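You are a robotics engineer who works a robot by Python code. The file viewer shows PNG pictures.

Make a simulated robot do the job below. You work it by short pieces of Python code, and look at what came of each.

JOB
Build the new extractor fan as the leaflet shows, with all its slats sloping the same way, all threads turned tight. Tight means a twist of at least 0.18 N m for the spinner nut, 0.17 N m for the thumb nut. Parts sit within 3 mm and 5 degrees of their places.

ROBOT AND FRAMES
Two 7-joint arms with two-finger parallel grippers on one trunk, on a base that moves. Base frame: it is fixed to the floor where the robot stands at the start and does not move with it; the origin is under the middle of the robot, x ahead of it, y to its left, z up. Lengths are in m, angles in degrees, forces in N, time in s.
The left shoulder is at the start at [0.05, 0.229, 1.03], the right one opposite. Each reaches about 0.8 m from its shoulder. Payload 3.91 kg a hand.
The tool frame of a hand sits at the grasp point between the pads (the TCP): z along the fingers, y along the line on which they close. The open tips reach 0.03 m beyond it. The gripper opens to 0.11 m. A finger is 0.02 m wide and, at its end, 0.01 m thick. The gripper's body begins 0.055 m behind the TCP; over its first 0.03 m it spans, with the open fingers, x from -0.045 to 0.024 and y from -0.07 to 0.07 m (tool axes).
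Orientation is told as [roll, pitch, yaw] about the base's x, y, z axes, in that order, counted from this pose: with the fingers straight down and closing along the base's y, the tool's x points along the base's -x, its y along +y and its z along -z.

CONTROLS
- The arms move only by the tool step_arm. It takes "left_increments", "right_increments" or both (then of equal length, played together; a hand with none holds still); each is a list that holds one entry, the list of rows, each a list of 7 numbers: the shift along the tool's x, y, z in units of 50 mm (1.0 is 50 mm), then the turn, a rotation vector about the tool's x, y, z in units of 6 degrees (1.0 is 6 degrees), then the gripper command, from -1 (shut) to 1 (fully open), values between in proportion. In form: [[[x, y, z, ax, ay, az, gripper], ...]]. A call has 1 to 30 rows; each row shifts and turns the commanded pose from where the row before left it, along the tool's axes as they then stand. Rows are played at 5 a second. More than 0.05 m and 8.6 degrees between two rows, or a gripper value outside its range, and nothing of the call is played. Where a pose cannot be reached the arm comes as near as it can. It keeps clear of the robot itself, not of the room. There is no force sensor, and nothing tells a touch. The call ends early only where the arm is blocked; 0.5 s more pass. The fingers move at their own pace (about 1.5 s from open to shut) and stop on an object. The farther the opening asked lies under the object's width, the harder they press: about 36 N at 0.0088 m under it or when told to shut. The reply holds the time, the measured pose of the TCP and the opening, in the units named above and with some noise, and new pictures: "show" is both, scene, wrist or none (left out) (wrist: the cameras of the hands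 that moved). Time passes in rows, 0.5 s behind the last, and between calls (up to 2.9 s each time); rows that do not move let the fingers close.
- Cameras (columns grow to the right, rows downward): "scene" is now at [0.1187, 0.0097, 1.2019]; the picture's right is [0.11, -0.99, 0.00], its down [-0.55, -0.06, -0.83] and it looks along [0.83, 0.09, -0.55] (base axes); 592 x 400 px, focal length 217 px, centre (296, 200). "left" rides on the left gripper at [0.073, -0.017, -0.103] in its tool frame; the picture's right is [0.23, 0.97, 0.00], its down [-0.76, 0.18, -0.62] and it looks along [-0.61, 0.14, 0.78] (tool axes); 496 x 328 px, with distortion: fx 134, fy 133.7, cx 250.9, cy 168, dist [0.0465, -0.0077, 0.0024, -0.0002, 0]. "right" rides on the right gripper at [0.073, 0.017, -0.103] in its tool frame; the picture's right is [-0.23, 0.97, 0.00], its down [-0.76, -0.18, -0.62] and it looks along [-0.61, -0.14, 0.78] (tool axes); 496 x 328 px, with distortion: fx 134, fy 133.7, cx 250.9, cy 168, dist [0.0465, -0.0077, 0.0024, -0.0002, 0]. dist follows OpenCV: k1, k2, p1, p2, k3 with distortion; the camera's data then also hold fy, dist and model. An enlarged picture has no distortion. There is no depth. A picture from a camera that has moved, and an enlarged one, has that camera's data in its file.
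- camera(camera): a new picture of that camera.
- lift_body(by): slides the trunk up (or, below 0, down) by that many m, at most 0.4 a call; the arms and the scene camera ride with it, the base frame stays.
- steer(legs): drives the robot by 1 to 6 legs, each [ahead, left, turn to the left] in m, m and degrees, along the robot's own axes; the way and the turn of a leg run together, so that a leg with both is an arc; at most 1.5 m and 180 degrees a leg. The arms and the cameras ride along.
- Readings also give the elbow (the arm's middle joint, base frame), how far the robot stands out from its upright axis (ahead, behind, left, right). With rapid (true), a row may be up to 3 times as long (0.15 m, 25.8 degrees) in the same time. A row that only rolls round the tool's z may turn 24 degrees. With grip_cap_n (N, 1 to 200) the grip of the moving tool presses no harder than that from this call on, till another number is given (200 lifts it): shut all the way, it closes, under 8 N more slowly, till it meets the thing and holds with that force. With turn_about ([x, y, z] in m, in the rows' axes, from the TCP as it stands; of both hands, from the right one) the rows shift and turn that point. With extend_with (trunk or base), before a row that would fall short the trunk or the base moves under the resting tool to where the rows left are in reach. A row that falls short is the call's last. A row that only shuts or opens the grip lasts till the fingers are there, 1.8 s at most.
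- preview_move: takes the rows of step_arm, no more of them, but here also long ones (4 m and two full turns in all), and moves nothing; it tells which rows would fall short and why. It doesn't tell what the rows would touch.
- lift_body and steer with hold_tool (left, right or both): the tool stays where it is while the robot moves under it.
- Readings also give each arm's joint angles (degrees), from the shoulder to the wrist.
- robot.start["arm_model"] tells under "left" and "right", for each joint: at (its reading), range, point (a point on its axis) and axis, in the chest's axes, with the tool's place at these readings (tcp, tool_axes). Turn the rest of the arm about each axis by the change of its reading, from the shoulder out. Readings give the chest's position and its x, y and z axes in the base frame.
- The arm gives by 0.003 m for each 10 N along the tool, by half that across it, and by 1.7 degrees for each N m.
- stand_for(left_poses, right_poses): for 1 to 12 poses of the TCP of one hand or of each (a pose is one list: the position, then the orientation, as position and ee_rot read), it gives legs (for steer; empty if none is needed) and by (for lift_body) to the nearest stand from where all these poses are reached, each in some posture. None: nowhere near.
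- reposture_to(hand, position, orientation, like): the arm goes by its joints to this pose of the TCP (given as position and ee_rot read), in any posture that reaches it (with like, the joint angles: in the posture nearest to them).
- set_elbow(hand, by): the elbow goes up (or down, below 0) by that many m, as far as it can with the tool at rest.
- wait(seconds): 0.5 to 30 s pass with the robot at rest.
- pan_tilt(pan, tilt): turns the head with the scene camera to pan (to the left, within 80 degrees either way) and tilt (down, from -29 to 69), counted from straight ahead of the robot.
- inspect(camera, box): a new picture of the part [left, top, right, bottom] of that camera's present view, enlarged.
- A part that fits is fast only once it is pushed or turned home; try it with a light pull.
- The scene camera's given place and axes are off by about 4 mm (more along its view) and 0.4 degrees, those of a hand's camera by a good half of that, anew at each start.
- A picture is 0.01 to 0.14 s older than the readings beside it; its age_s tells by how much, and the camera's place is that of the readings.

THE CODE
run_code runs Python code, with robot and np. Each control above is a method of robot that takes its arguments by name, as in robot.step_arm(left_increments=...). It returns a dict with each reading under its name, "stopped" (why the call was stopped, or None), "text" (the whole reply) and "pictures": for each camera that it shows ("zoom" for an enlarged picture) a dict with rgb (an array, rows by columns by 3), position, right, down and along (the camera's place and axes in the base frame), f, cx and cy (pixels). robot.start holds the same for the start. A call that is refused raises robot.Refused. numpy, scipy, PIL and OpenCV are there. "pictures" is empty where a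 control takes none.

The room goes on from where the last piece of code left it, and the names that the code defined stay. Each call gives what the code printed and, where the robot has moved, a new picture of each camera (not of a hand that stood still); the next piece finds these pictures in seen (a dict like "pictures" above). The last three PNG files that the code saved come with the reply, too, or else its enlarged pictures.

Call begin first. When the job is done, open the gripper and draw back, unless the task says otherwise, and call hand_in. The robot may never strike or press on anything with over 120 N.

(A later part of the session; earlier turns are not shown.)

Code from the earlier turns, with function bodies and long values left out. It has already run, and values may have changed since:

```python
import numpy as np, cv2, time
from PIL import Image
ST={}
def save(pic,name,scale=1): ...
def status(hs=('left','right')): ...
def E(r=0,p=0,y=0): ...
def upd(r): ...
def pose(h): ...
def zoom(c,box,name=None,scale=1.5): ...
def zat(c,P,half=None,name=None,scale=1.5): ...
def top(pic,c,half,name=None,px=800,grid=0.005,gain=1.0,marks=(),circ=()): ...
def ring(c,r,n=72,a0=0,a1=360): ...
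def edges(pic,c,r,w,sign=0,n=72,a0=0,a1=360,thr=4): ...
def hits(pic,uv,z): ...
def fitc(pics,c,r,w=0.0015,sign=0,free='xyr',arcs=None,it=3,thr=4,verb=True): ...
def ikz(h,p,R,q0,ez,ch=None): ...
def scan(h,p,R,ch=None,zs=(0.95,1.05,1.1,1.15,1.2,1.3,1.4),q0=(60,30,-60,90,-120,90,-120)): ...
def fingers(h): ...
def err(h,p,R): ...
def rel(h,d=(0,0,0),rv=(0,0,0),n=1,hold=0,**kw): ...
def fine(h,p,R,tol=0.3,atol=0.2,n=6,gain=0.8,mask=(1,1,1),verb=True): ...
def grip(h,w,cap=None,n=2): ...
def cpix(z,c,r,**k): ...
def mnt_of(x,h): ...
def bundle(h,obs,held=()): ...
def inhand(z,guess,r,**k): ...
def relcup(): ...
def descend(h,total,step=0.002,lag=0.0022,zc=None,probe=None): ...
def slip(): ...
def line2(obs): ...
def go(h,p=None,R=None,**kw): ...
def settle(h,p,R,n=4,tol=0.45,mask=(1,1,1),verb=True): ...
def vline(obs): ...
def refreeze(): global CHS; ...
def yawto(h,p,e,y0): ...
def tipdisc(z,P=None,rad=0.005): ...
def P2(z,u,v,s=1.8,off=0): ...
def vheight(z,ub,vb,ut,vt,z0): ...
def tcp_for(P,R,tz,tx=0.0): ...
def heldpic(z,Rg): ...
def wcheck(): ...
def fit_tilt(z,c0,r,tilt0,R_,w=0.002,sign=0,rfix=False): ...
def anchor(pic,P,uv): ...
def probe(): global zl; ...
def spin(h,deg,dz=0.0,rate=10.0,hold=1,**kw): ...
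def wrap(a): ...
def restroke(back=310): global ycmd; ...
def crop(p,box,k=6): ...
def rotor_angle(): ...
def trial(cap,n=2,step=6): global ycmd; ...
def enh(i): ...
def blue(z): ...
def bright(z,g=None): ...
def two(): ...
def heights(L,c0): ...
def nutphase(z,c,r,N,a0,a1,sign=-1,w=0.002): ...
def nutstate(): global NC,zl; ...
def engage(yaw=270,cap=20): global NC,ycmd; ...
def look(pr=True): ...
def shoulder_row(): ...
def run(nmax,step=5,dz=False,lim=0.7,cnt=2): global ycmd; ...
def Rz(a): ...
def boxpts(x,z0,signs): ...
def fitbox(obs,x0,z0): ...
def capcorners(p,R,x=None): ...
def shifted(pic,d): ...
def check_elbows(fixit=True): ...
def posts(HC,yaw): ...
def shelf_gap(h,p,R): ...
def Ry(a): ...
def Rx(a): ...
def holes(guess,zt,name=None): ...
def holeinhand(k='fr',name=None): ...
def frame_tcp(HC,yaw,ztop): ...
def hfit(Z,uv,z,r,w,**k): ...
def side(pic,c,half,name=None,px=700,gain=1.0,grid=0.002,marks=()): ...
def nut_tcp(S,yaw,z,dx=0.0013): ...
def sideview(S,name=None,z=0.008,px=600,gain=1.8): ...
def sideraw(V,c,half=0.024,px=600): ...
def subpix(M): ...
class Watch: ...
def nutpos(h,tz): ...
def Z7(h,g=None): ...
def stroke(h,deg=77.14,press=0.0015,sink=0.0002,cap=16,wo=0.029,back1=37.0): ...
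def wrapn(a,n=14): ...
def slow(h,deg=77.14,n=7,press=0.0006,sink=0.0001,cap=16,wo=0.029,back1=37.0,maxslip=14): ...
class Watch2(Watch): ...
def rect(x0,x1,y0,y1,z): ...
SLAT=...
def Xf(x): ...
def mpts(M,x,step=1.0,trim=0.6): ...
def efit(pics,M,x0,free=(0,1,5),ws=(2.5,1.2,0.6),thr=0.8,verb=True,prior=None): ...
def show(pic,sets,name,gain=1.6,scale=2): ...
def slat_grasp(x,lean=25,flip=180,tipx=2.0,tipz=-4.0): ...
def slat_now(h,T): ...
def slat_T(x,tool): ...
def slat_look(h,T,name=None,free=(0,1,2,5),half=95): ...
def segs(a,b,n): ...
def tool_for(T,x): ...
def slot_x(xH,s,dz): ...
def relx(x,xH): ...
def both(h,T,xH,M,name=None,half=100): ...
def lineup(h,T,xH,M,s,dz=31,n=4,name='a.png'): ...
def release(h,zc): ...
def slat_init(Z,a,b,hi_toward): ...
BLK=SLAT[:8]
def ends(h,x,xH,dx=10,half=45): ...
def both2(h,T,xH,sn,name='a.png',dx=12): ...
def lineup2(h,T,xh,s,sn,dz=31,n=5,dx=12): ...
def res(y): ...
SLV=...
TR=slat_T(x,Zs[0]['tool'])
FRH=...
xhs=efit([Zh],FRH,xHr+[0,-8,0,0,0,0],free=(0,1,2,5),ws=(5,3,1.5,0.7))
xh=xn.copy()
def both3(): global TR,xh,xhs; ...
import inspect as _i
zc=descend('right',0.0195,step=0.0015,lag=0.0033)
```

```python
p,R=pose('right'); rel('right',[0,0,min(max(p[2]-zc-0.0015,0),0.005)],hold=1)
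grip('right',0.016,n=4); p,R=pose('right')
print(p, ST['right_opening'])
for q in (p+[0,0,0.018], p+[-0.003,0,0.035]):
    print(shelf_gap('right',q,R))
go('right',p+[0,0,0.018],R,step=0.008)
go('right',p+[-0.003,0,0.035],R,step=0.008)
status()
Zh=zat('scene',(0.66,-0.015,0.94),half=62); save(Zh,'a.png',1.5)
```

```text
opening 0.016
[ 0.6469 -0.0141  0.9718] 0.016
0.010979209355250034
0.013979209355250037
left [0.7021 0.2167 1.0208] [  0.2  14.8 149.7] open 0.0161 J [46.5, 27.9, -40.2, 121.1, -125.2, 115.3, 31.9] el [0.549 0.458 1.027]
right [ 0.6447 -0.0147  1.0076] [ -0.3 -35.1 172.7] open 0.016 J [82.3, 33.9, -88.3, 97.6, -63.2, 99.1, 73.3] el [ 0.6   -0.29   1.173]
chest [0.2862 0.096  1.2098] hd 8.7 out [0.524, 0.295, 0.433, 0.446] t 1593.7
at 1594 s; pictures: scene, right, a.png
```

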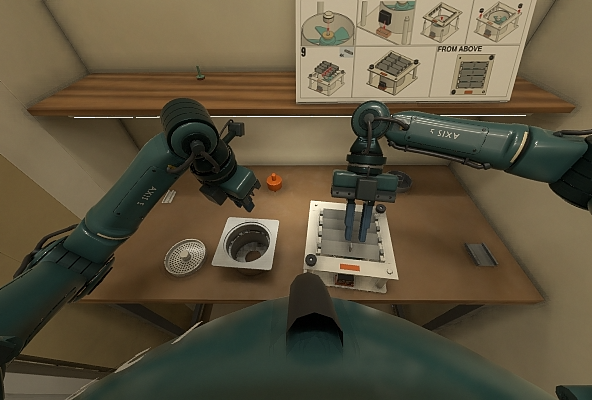

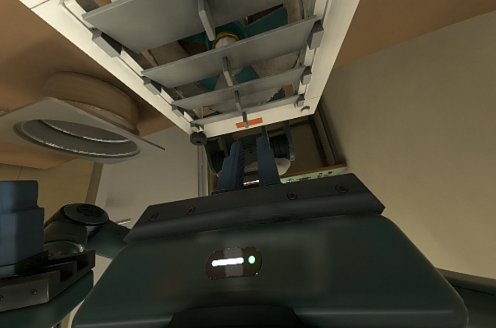

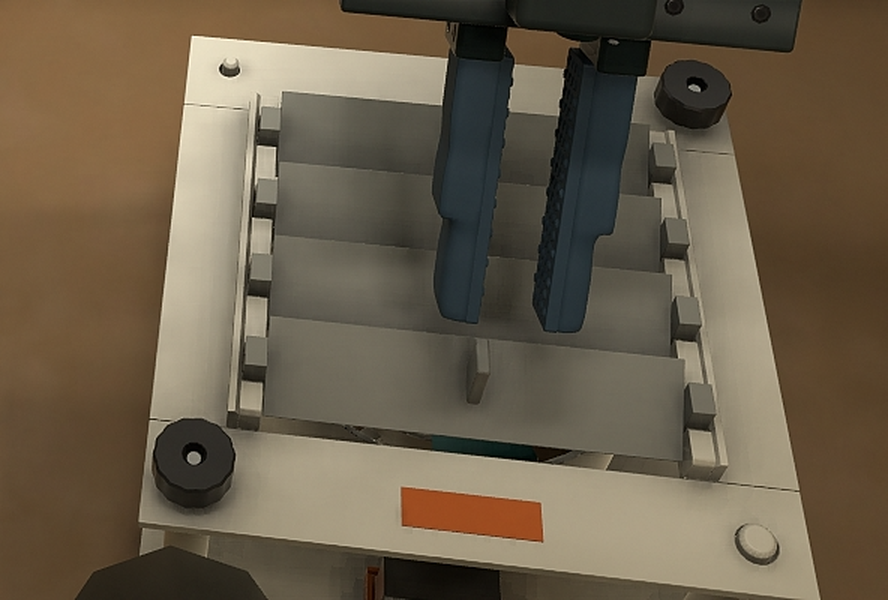

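```python
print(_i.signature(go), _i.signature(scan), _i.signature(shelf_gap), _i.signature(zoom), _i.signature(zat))
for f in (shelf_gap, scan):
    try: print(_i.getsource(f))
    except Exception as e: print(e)
from scipy.spatial.transform import Rotation as Ro, Slerp
p,R=pose('right')
for (q,e) in [((0.66,-0.13,1.02),(0,-20,-160)),((0.69,-0.13,1.01),(0,-10,-130)),((0.66,-0.16,1.02),(0,-10,-140))]:
    R1=E(*e); sl=Slerp([0,1],Ro.from_matrix([R,R1]))
    print(q,e,[round(shelf_gap('right',p+(np.array(q)-p)*t,sl(t).as_matrix()),3) for t in np.linspace(0,1,9)])
Zl=zoom('scene',[290,0,530,105]); save(Zl,'a.png',1.5)
```

```text
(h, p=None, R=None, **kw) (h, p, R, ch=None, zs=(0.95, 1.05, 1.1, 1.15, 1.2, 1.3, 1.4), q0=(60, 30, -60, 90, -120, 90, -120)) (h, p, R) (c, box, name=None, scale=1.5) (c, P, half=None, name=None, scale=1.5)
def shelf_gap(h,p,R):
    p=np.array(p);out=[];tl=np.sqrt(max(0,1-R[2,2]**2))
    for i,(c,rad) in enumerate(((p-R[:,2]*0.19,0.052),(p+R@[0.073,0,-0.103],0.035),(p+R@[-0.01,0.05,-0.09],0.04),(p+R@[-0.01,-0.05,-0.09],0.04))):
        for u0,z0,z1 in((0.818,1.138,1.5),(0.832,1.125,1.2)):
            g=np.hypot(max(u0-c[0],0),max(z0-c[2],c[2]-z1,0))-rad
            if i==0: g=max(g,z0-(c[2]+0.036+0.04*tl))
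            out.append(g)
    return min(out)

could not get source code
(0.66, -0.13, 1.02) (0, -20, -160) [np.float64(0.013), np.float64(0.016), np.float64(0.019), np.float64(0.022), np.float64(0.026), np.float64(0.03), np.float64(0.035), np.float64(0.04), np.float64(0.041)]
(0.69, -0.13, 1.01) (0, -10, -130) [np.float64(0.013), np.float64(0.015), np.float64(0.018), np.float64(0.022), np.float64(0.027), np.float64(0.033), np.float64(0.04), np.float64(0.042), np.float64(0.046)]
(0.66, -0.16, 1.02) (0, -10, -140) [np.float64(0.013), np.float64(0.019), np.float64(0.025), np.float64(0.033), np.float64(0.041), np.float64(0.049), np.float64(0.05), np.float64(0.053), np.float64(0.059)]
at 1594 s; pictures: a.png
```

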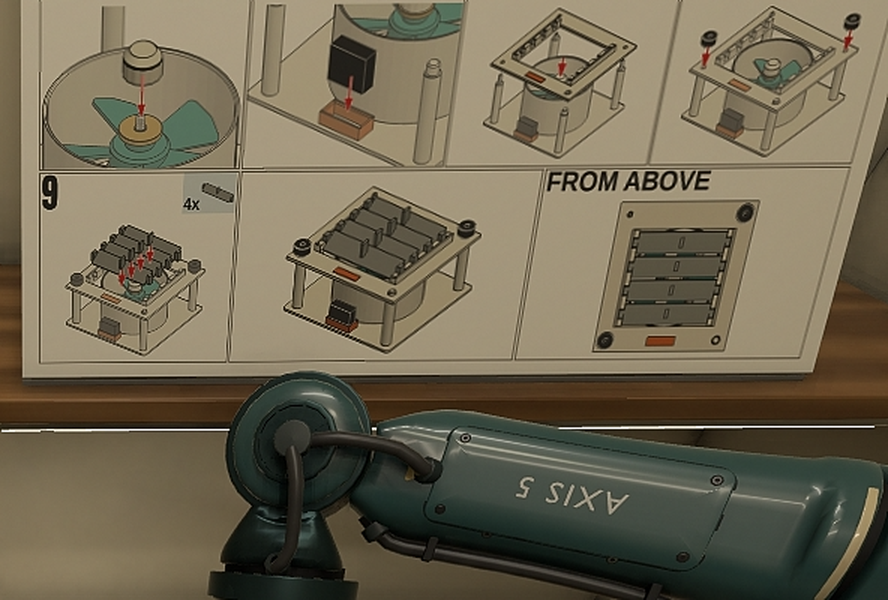

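```python
try:
    go('right',np.array([0.675,-0.08,1.015]),E(0,-18,-152),step=0.012,ang=5)
    status()
    go('right',np.array([0.69,-0.14,1.015]),E(0,-10,-130),step=0.012,ang=5)
except Exception as e:
    print('halt',e)
status()
Zh=zat('scene',(0.665,-0.015,0.925),half=62); save(Zh,'a.png',2)
```

```text
left [0.7025 0.2169 1.0212] [  0.1  14.9 149.8] open 0.0161 J [46.4, 28.0, -40.3, 121.1, -125.4, 115.1, 31.9] el [0.551 0.457 1.028]
right [ 0.675  -0.0801  1.0142] [   0.2  -18.  -151.9] open 0.016 J [88.9, 40.1, -91.6, 106.0, -80.4, 102.3, 38.8] el [ 0.589 -0.316  1.206]
chest [0.2862 0.096  1.2111] hd 8.7 out [0.514, 0.295, 0.433, 0.472] t 1596.1
left [0.7023 0.2169 1.0213] [  0.1  14.8 149.7] open 0.0161 J [46.5, 28.1, -40.5, 121.1, -125.3, 115.0, 31.9] el [0.548 0.458 1.027]
right [ 0.6911 -0.1405  1.0158] [   0.   -10.  -130.2] open 0.016 J [66.6, 48.2, -62.5, 111.4, -99.6, 114.2, 8.8] el [ 0.541 -0.349  1.132]
chest [0.2862 0.096  1.2115] hd 8.7 out [0.504, 0.295, 0.434, 0.518] t 1600.0
at 1600 s; pictures: scene, right, a.png
```

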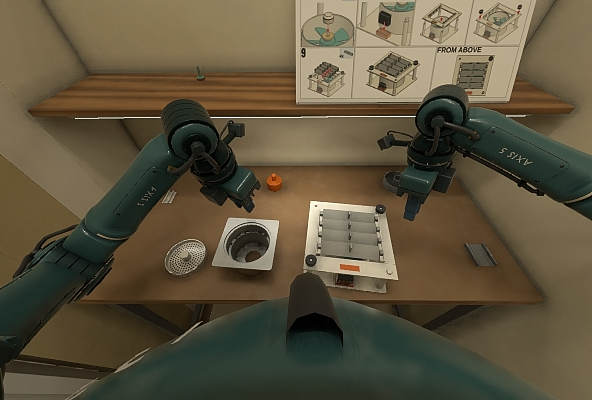

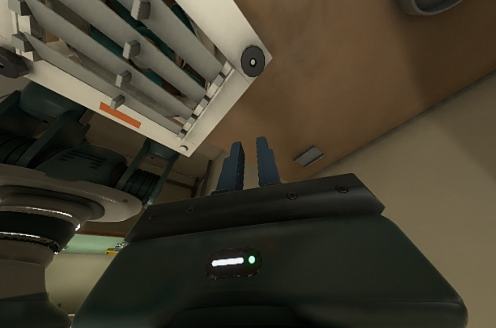

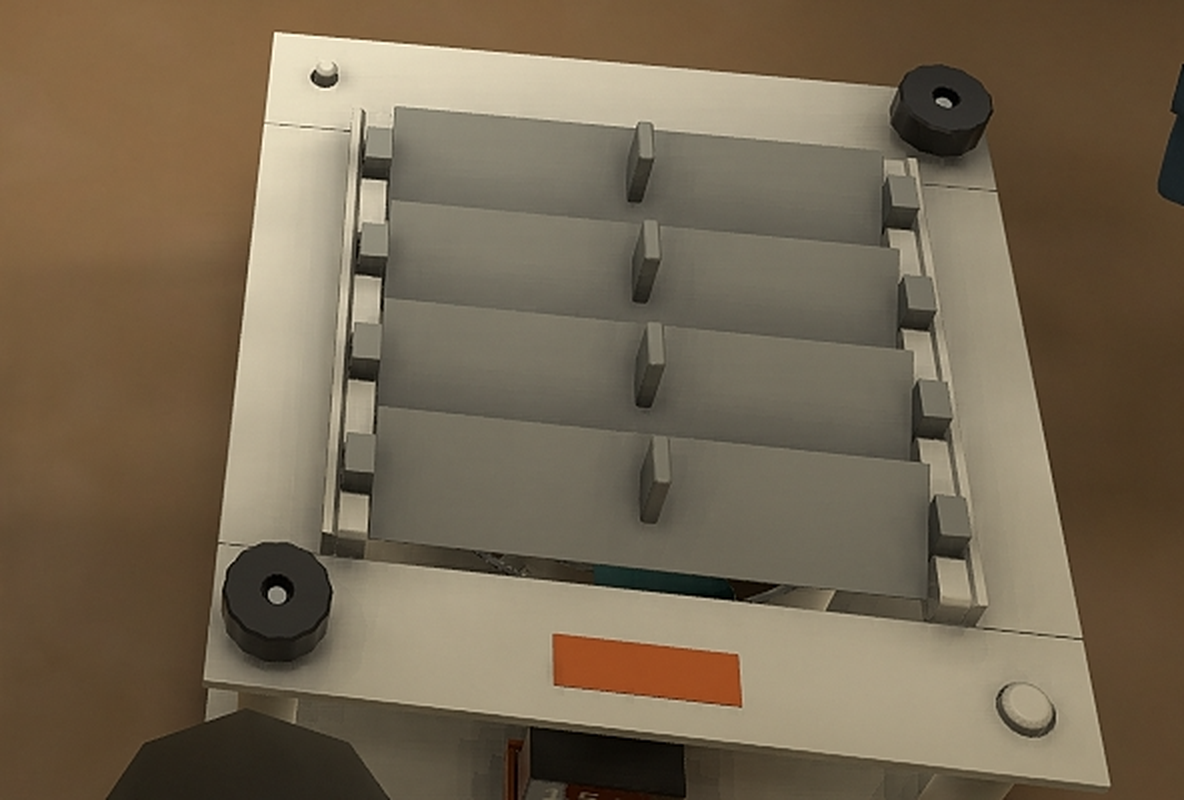

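```python
Zh=zat('scene',(0.665,-0.015,0.935),half=58)
xhs=efit([Zh],FRH,xhs,free=(0,1,2,5),ws=(3,1.5,0.7),verb=False)
items=[(FRH,xhs)]
for s in (45,15,-15,-45):
    x=efit([Zh],BLK,slot_x(xhs,s,17.7),free=(0,1,5),ws=(1.5,0.8,0.5),verb=False)
    print(s,relx(x,xhs).round(2)); items.append((BLK,x))
Zr=zat('right',(0.674,-0.015,0.935),half=95); save(Zr,'a.png',1.5)
Zl=zat('left',(0.674,-0.015,0.91),half=60); save(Zl,'b.png',1.5)
Zf=zoom('scene',[355,45,435,99]); save(Zf,'c.png',1.5)
```

```text
45 [44.4   0.29 17.7   0.    0.    0.3 ]
15 [13.91  0.08 17.7   0.    0.    0.27]
-15 [-15.44   0.32  17.7    0.     0.     0.24]
-45 [-45.34   0.4   17.7    0.     0.     0.21]
at 1600 s; pictures: a.png, b.png, c.png
```

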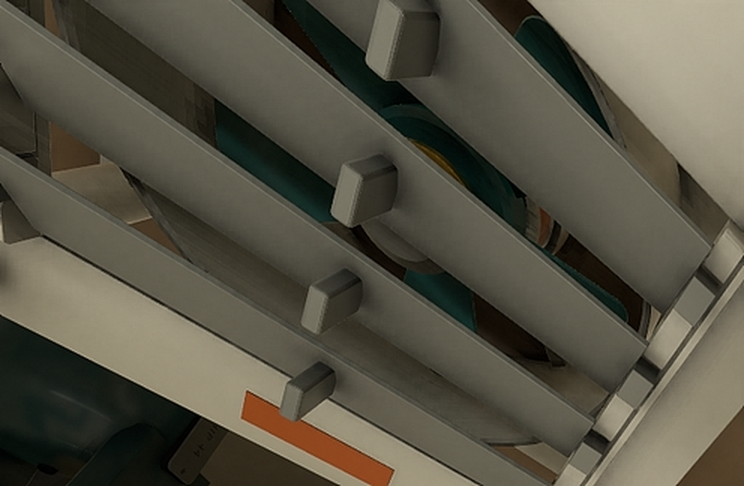

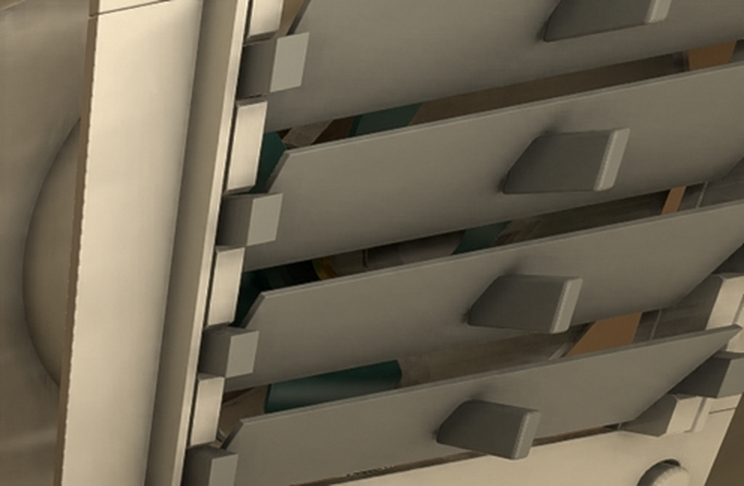

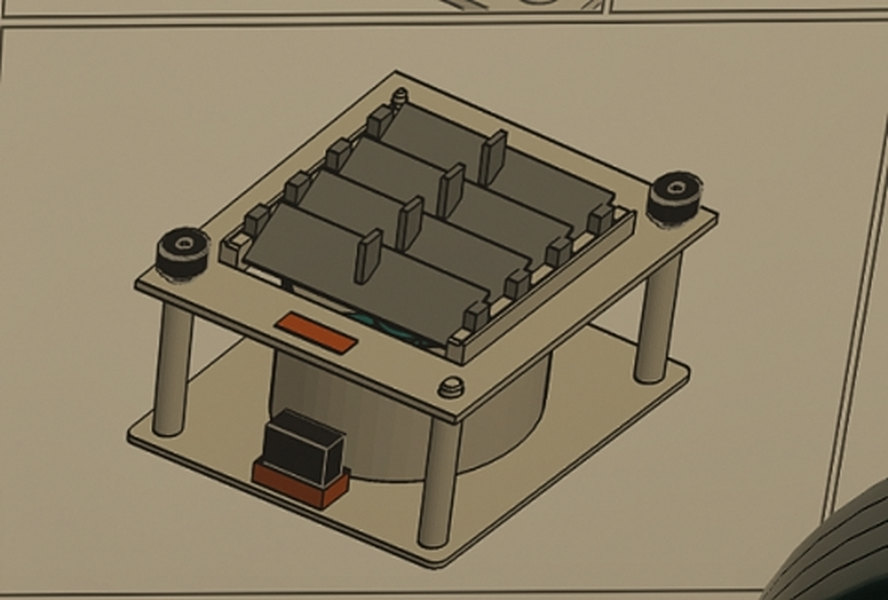

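```python
r=robot.step_arm(left_increments=[[[0,0,0,0,0,0,1]]*3],right_increments=[[[0,0,0,0,0,0,1]]*3],show='none')
print(r['stopped']); upd(r)
r=robot.steer(legs=[[-0.18,0.015,0]]); print(r['stopped']); upd(r)
status()
r=robot.pan_tilt(pan=0,tilt=36); upd(r)
Zh=zat('scene',(0.66,-0.015,0.90),half=50); save(Zh,'a.png',2)
Image.fromarray(robot.start['pictures']['scene']['rgb']).resize((1184,800)).save('b.png')
Image.fromarray(r['pictures']['scene']['rgb']).resize((1184,800)).save('c.png')
```

```text
None
None
left [0.7021 0.2166 1.0195] [  0.2  14.8 149.7] open 0.11 J [46.4, 28.1, -40.5, 121.1, -125.3, 114.9, 31.9] el [0.364 0.475 1.026]
right [ 0.6912 -0.1405  1.0148] [   0.1  -10.1 -130.2] open 0.1101 J [66.7, 48.2, -62.6, 111.4, -99.6, 114.2, 8.8] el [ 0.36  -0.336  1.132]
chest [0.2862 0.096  1.2103] hd 8.4 out [0.503, 0.295, 0.434, 0.518] t 1603.8
at 1605 s; pictures: scene, right, left, a.png, b.png, c.png
```

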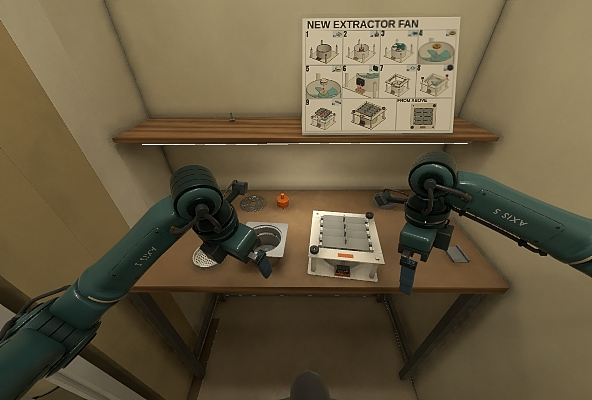

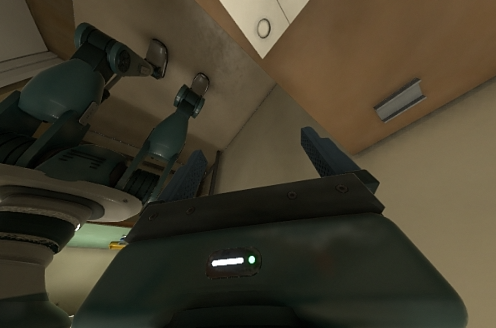

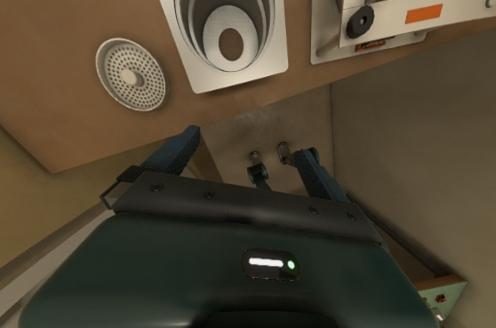

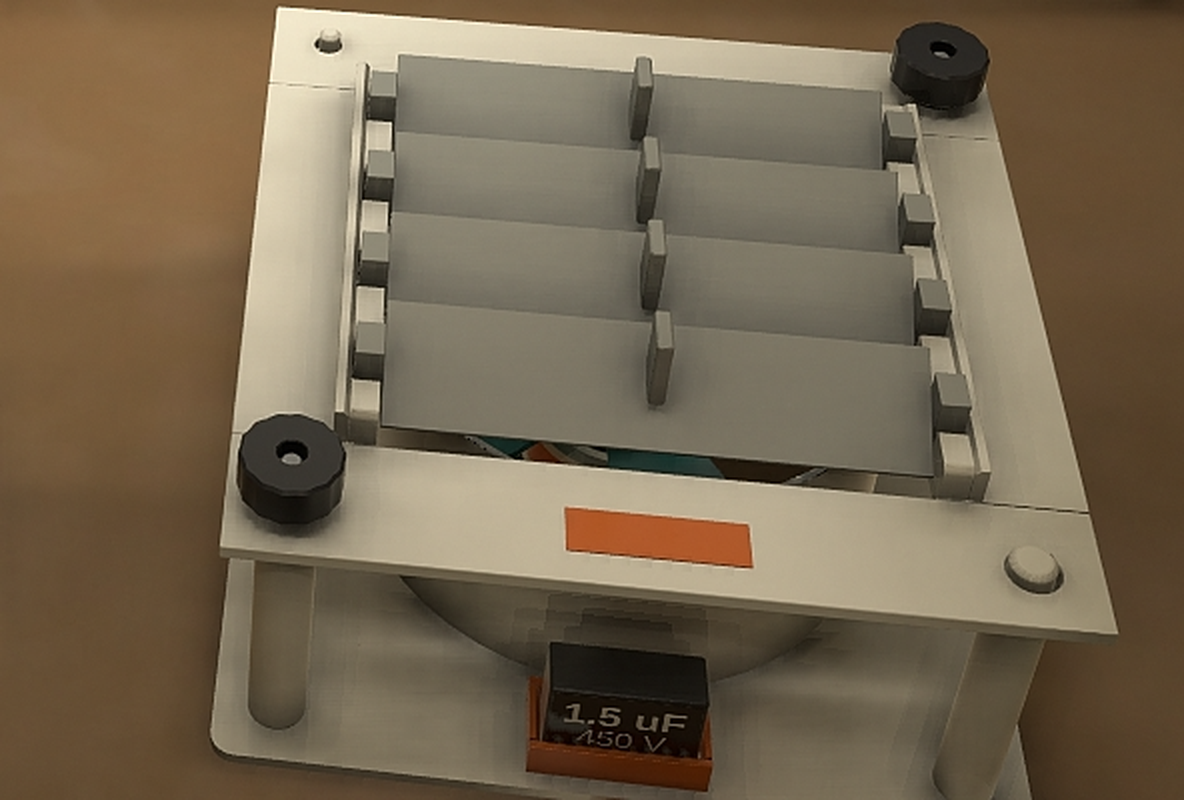

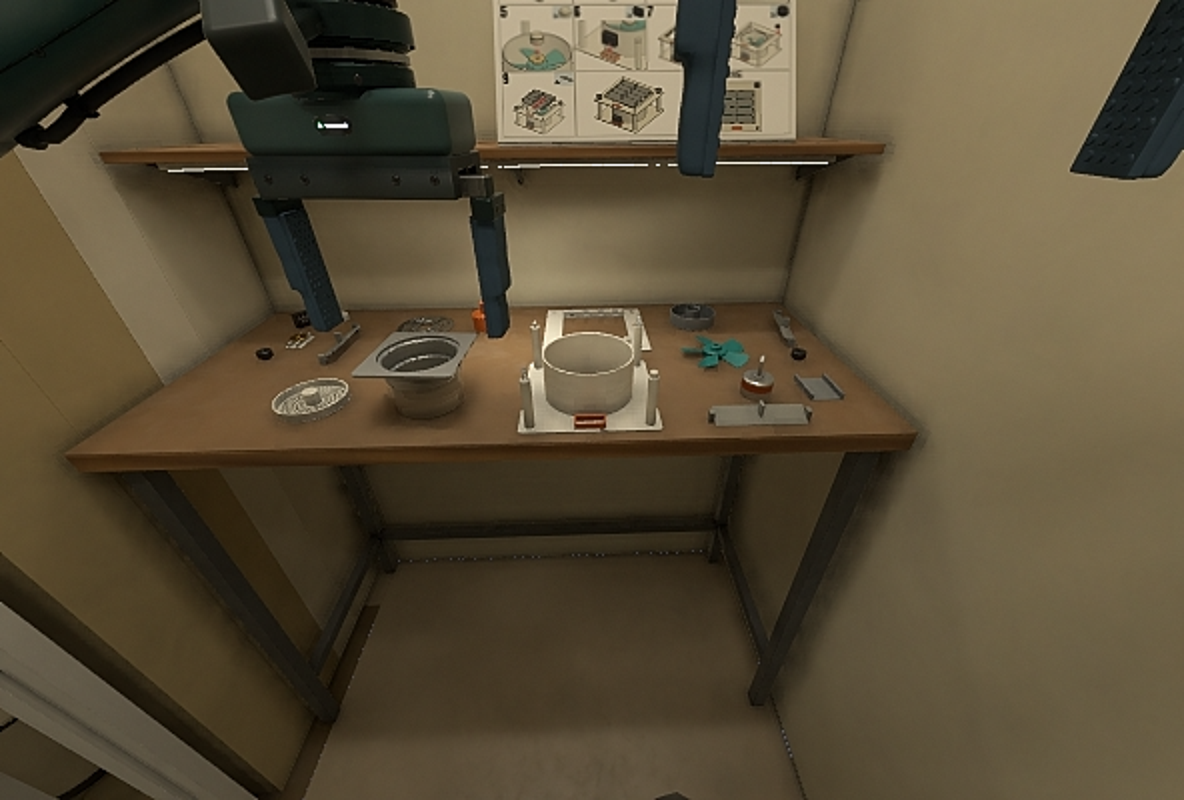

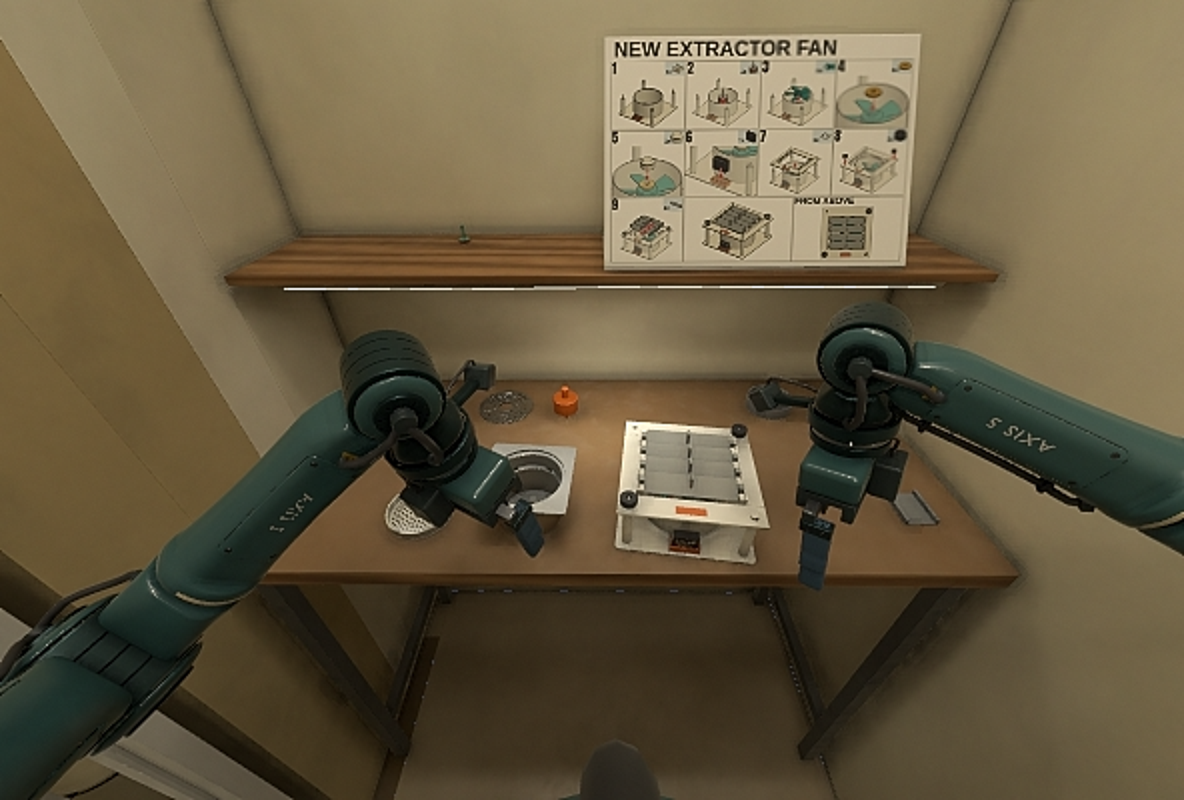

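```python
a=robot.inspect(camera='scene',box=[303,239,327,259])['pictures']['zoom']['rgb']
b=robot.inspect(camera='scene',box=[357,206,381,226])['pictures']['zoom']['rgb']
c=robot.inspect(camera='left',box=[325,0,395,58])['pictures']['zoom']['rgb']
def rs(x,h=480):
    im=Image.fromarray(np.clip(x*1.25,0,255).astype('uint8')); return np.array(im.resize((int(im.width*h/im.height),h),Image.LANCZOS))
Image.fromarray(np.hstack([rs(a),rs(b),rs(c)])).save('a.png')
d=robot.inspect(camera='scene',box=[298,14,464,136])['pictures']['zoom']['rgb']
Image.fromarray(rs(d,900)).save('b.png')
```

```text
at 1605 s; pictures: b.png
```

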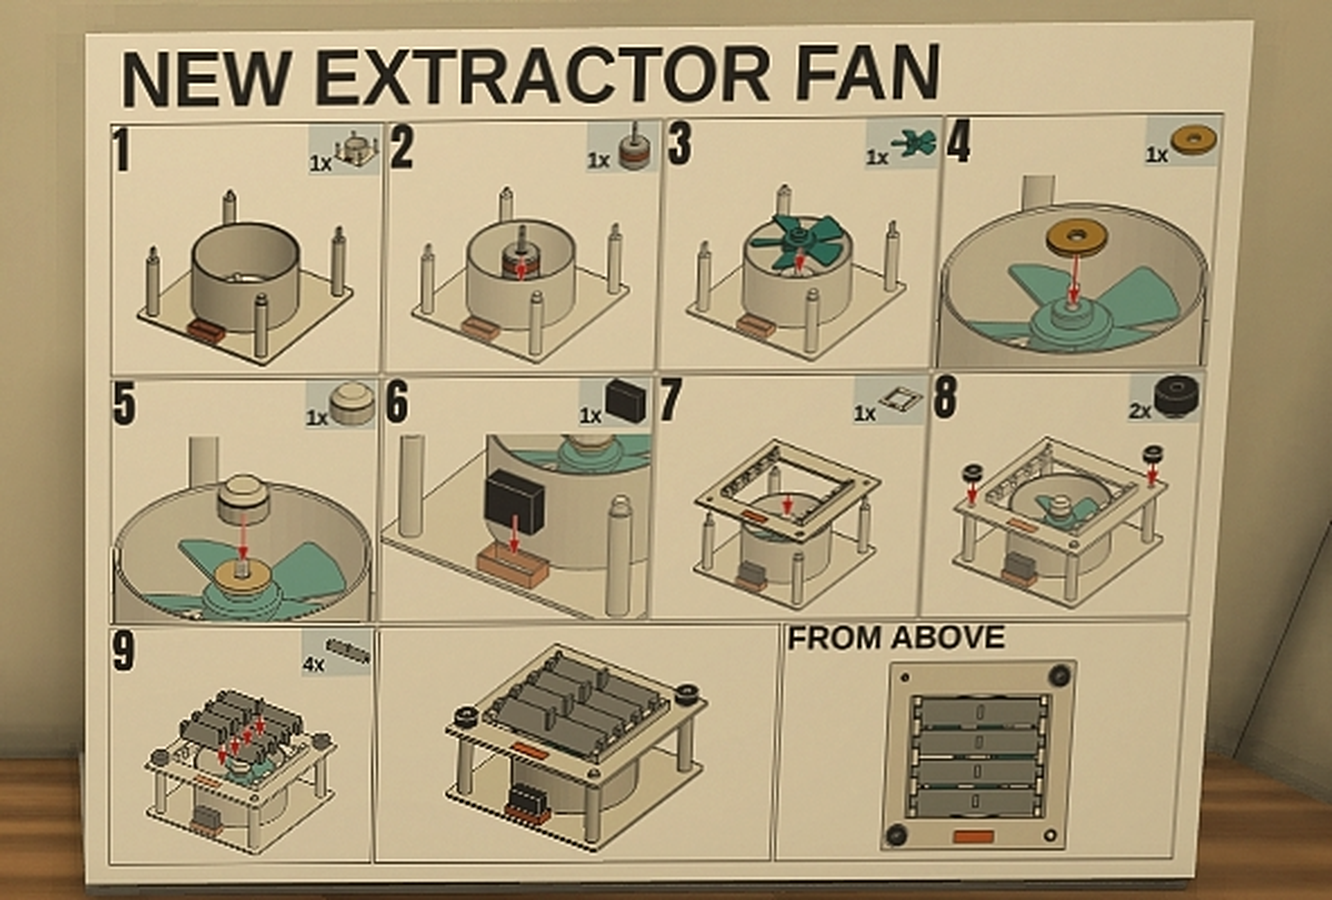

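```python
e=robot.inspect(camera='scene',box=[346,107,366,123])['pictures']['zoom']['rgb']
Image.fromarray(np.hstack([rs(a,400),rs(b,400),rs(c,400)])).save('nuts_final.png')
Image.fromarray(rs(e,400)).save('nut_leaflet.png')
```

```text
at 1605 s; pictures: nuts_final.png, nut_leaflet.png
```

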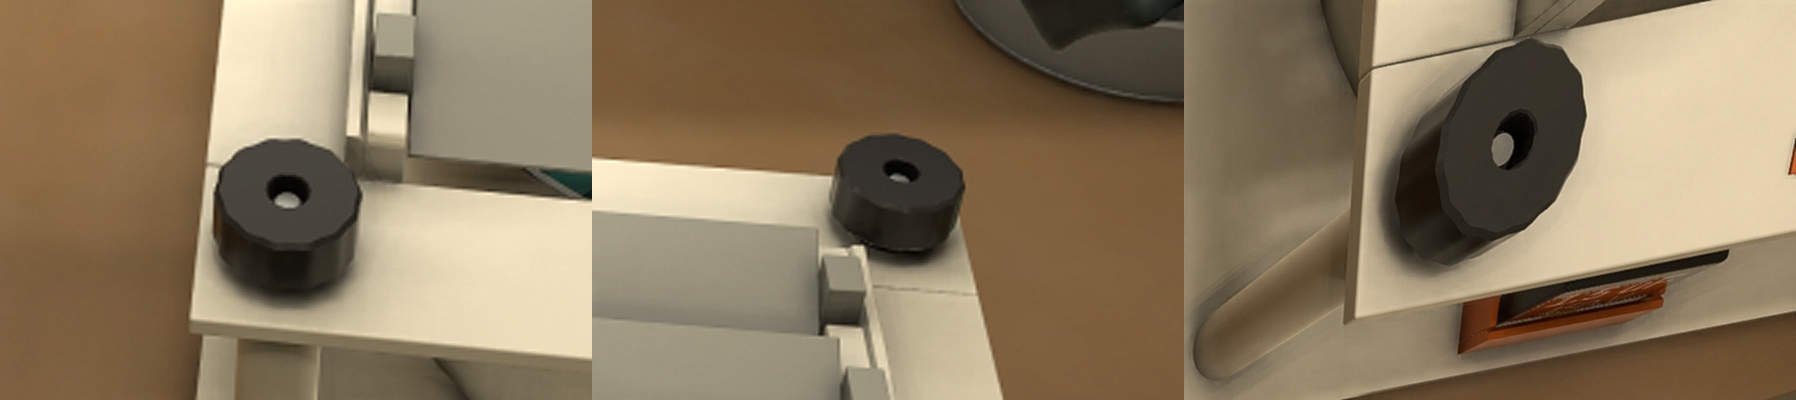

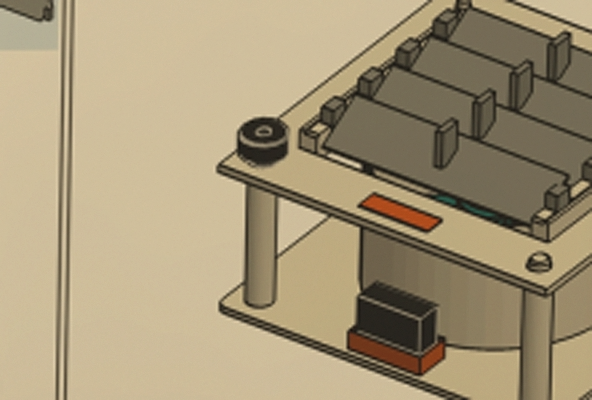

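Request:
hand_in()

```text
Handed in.
```

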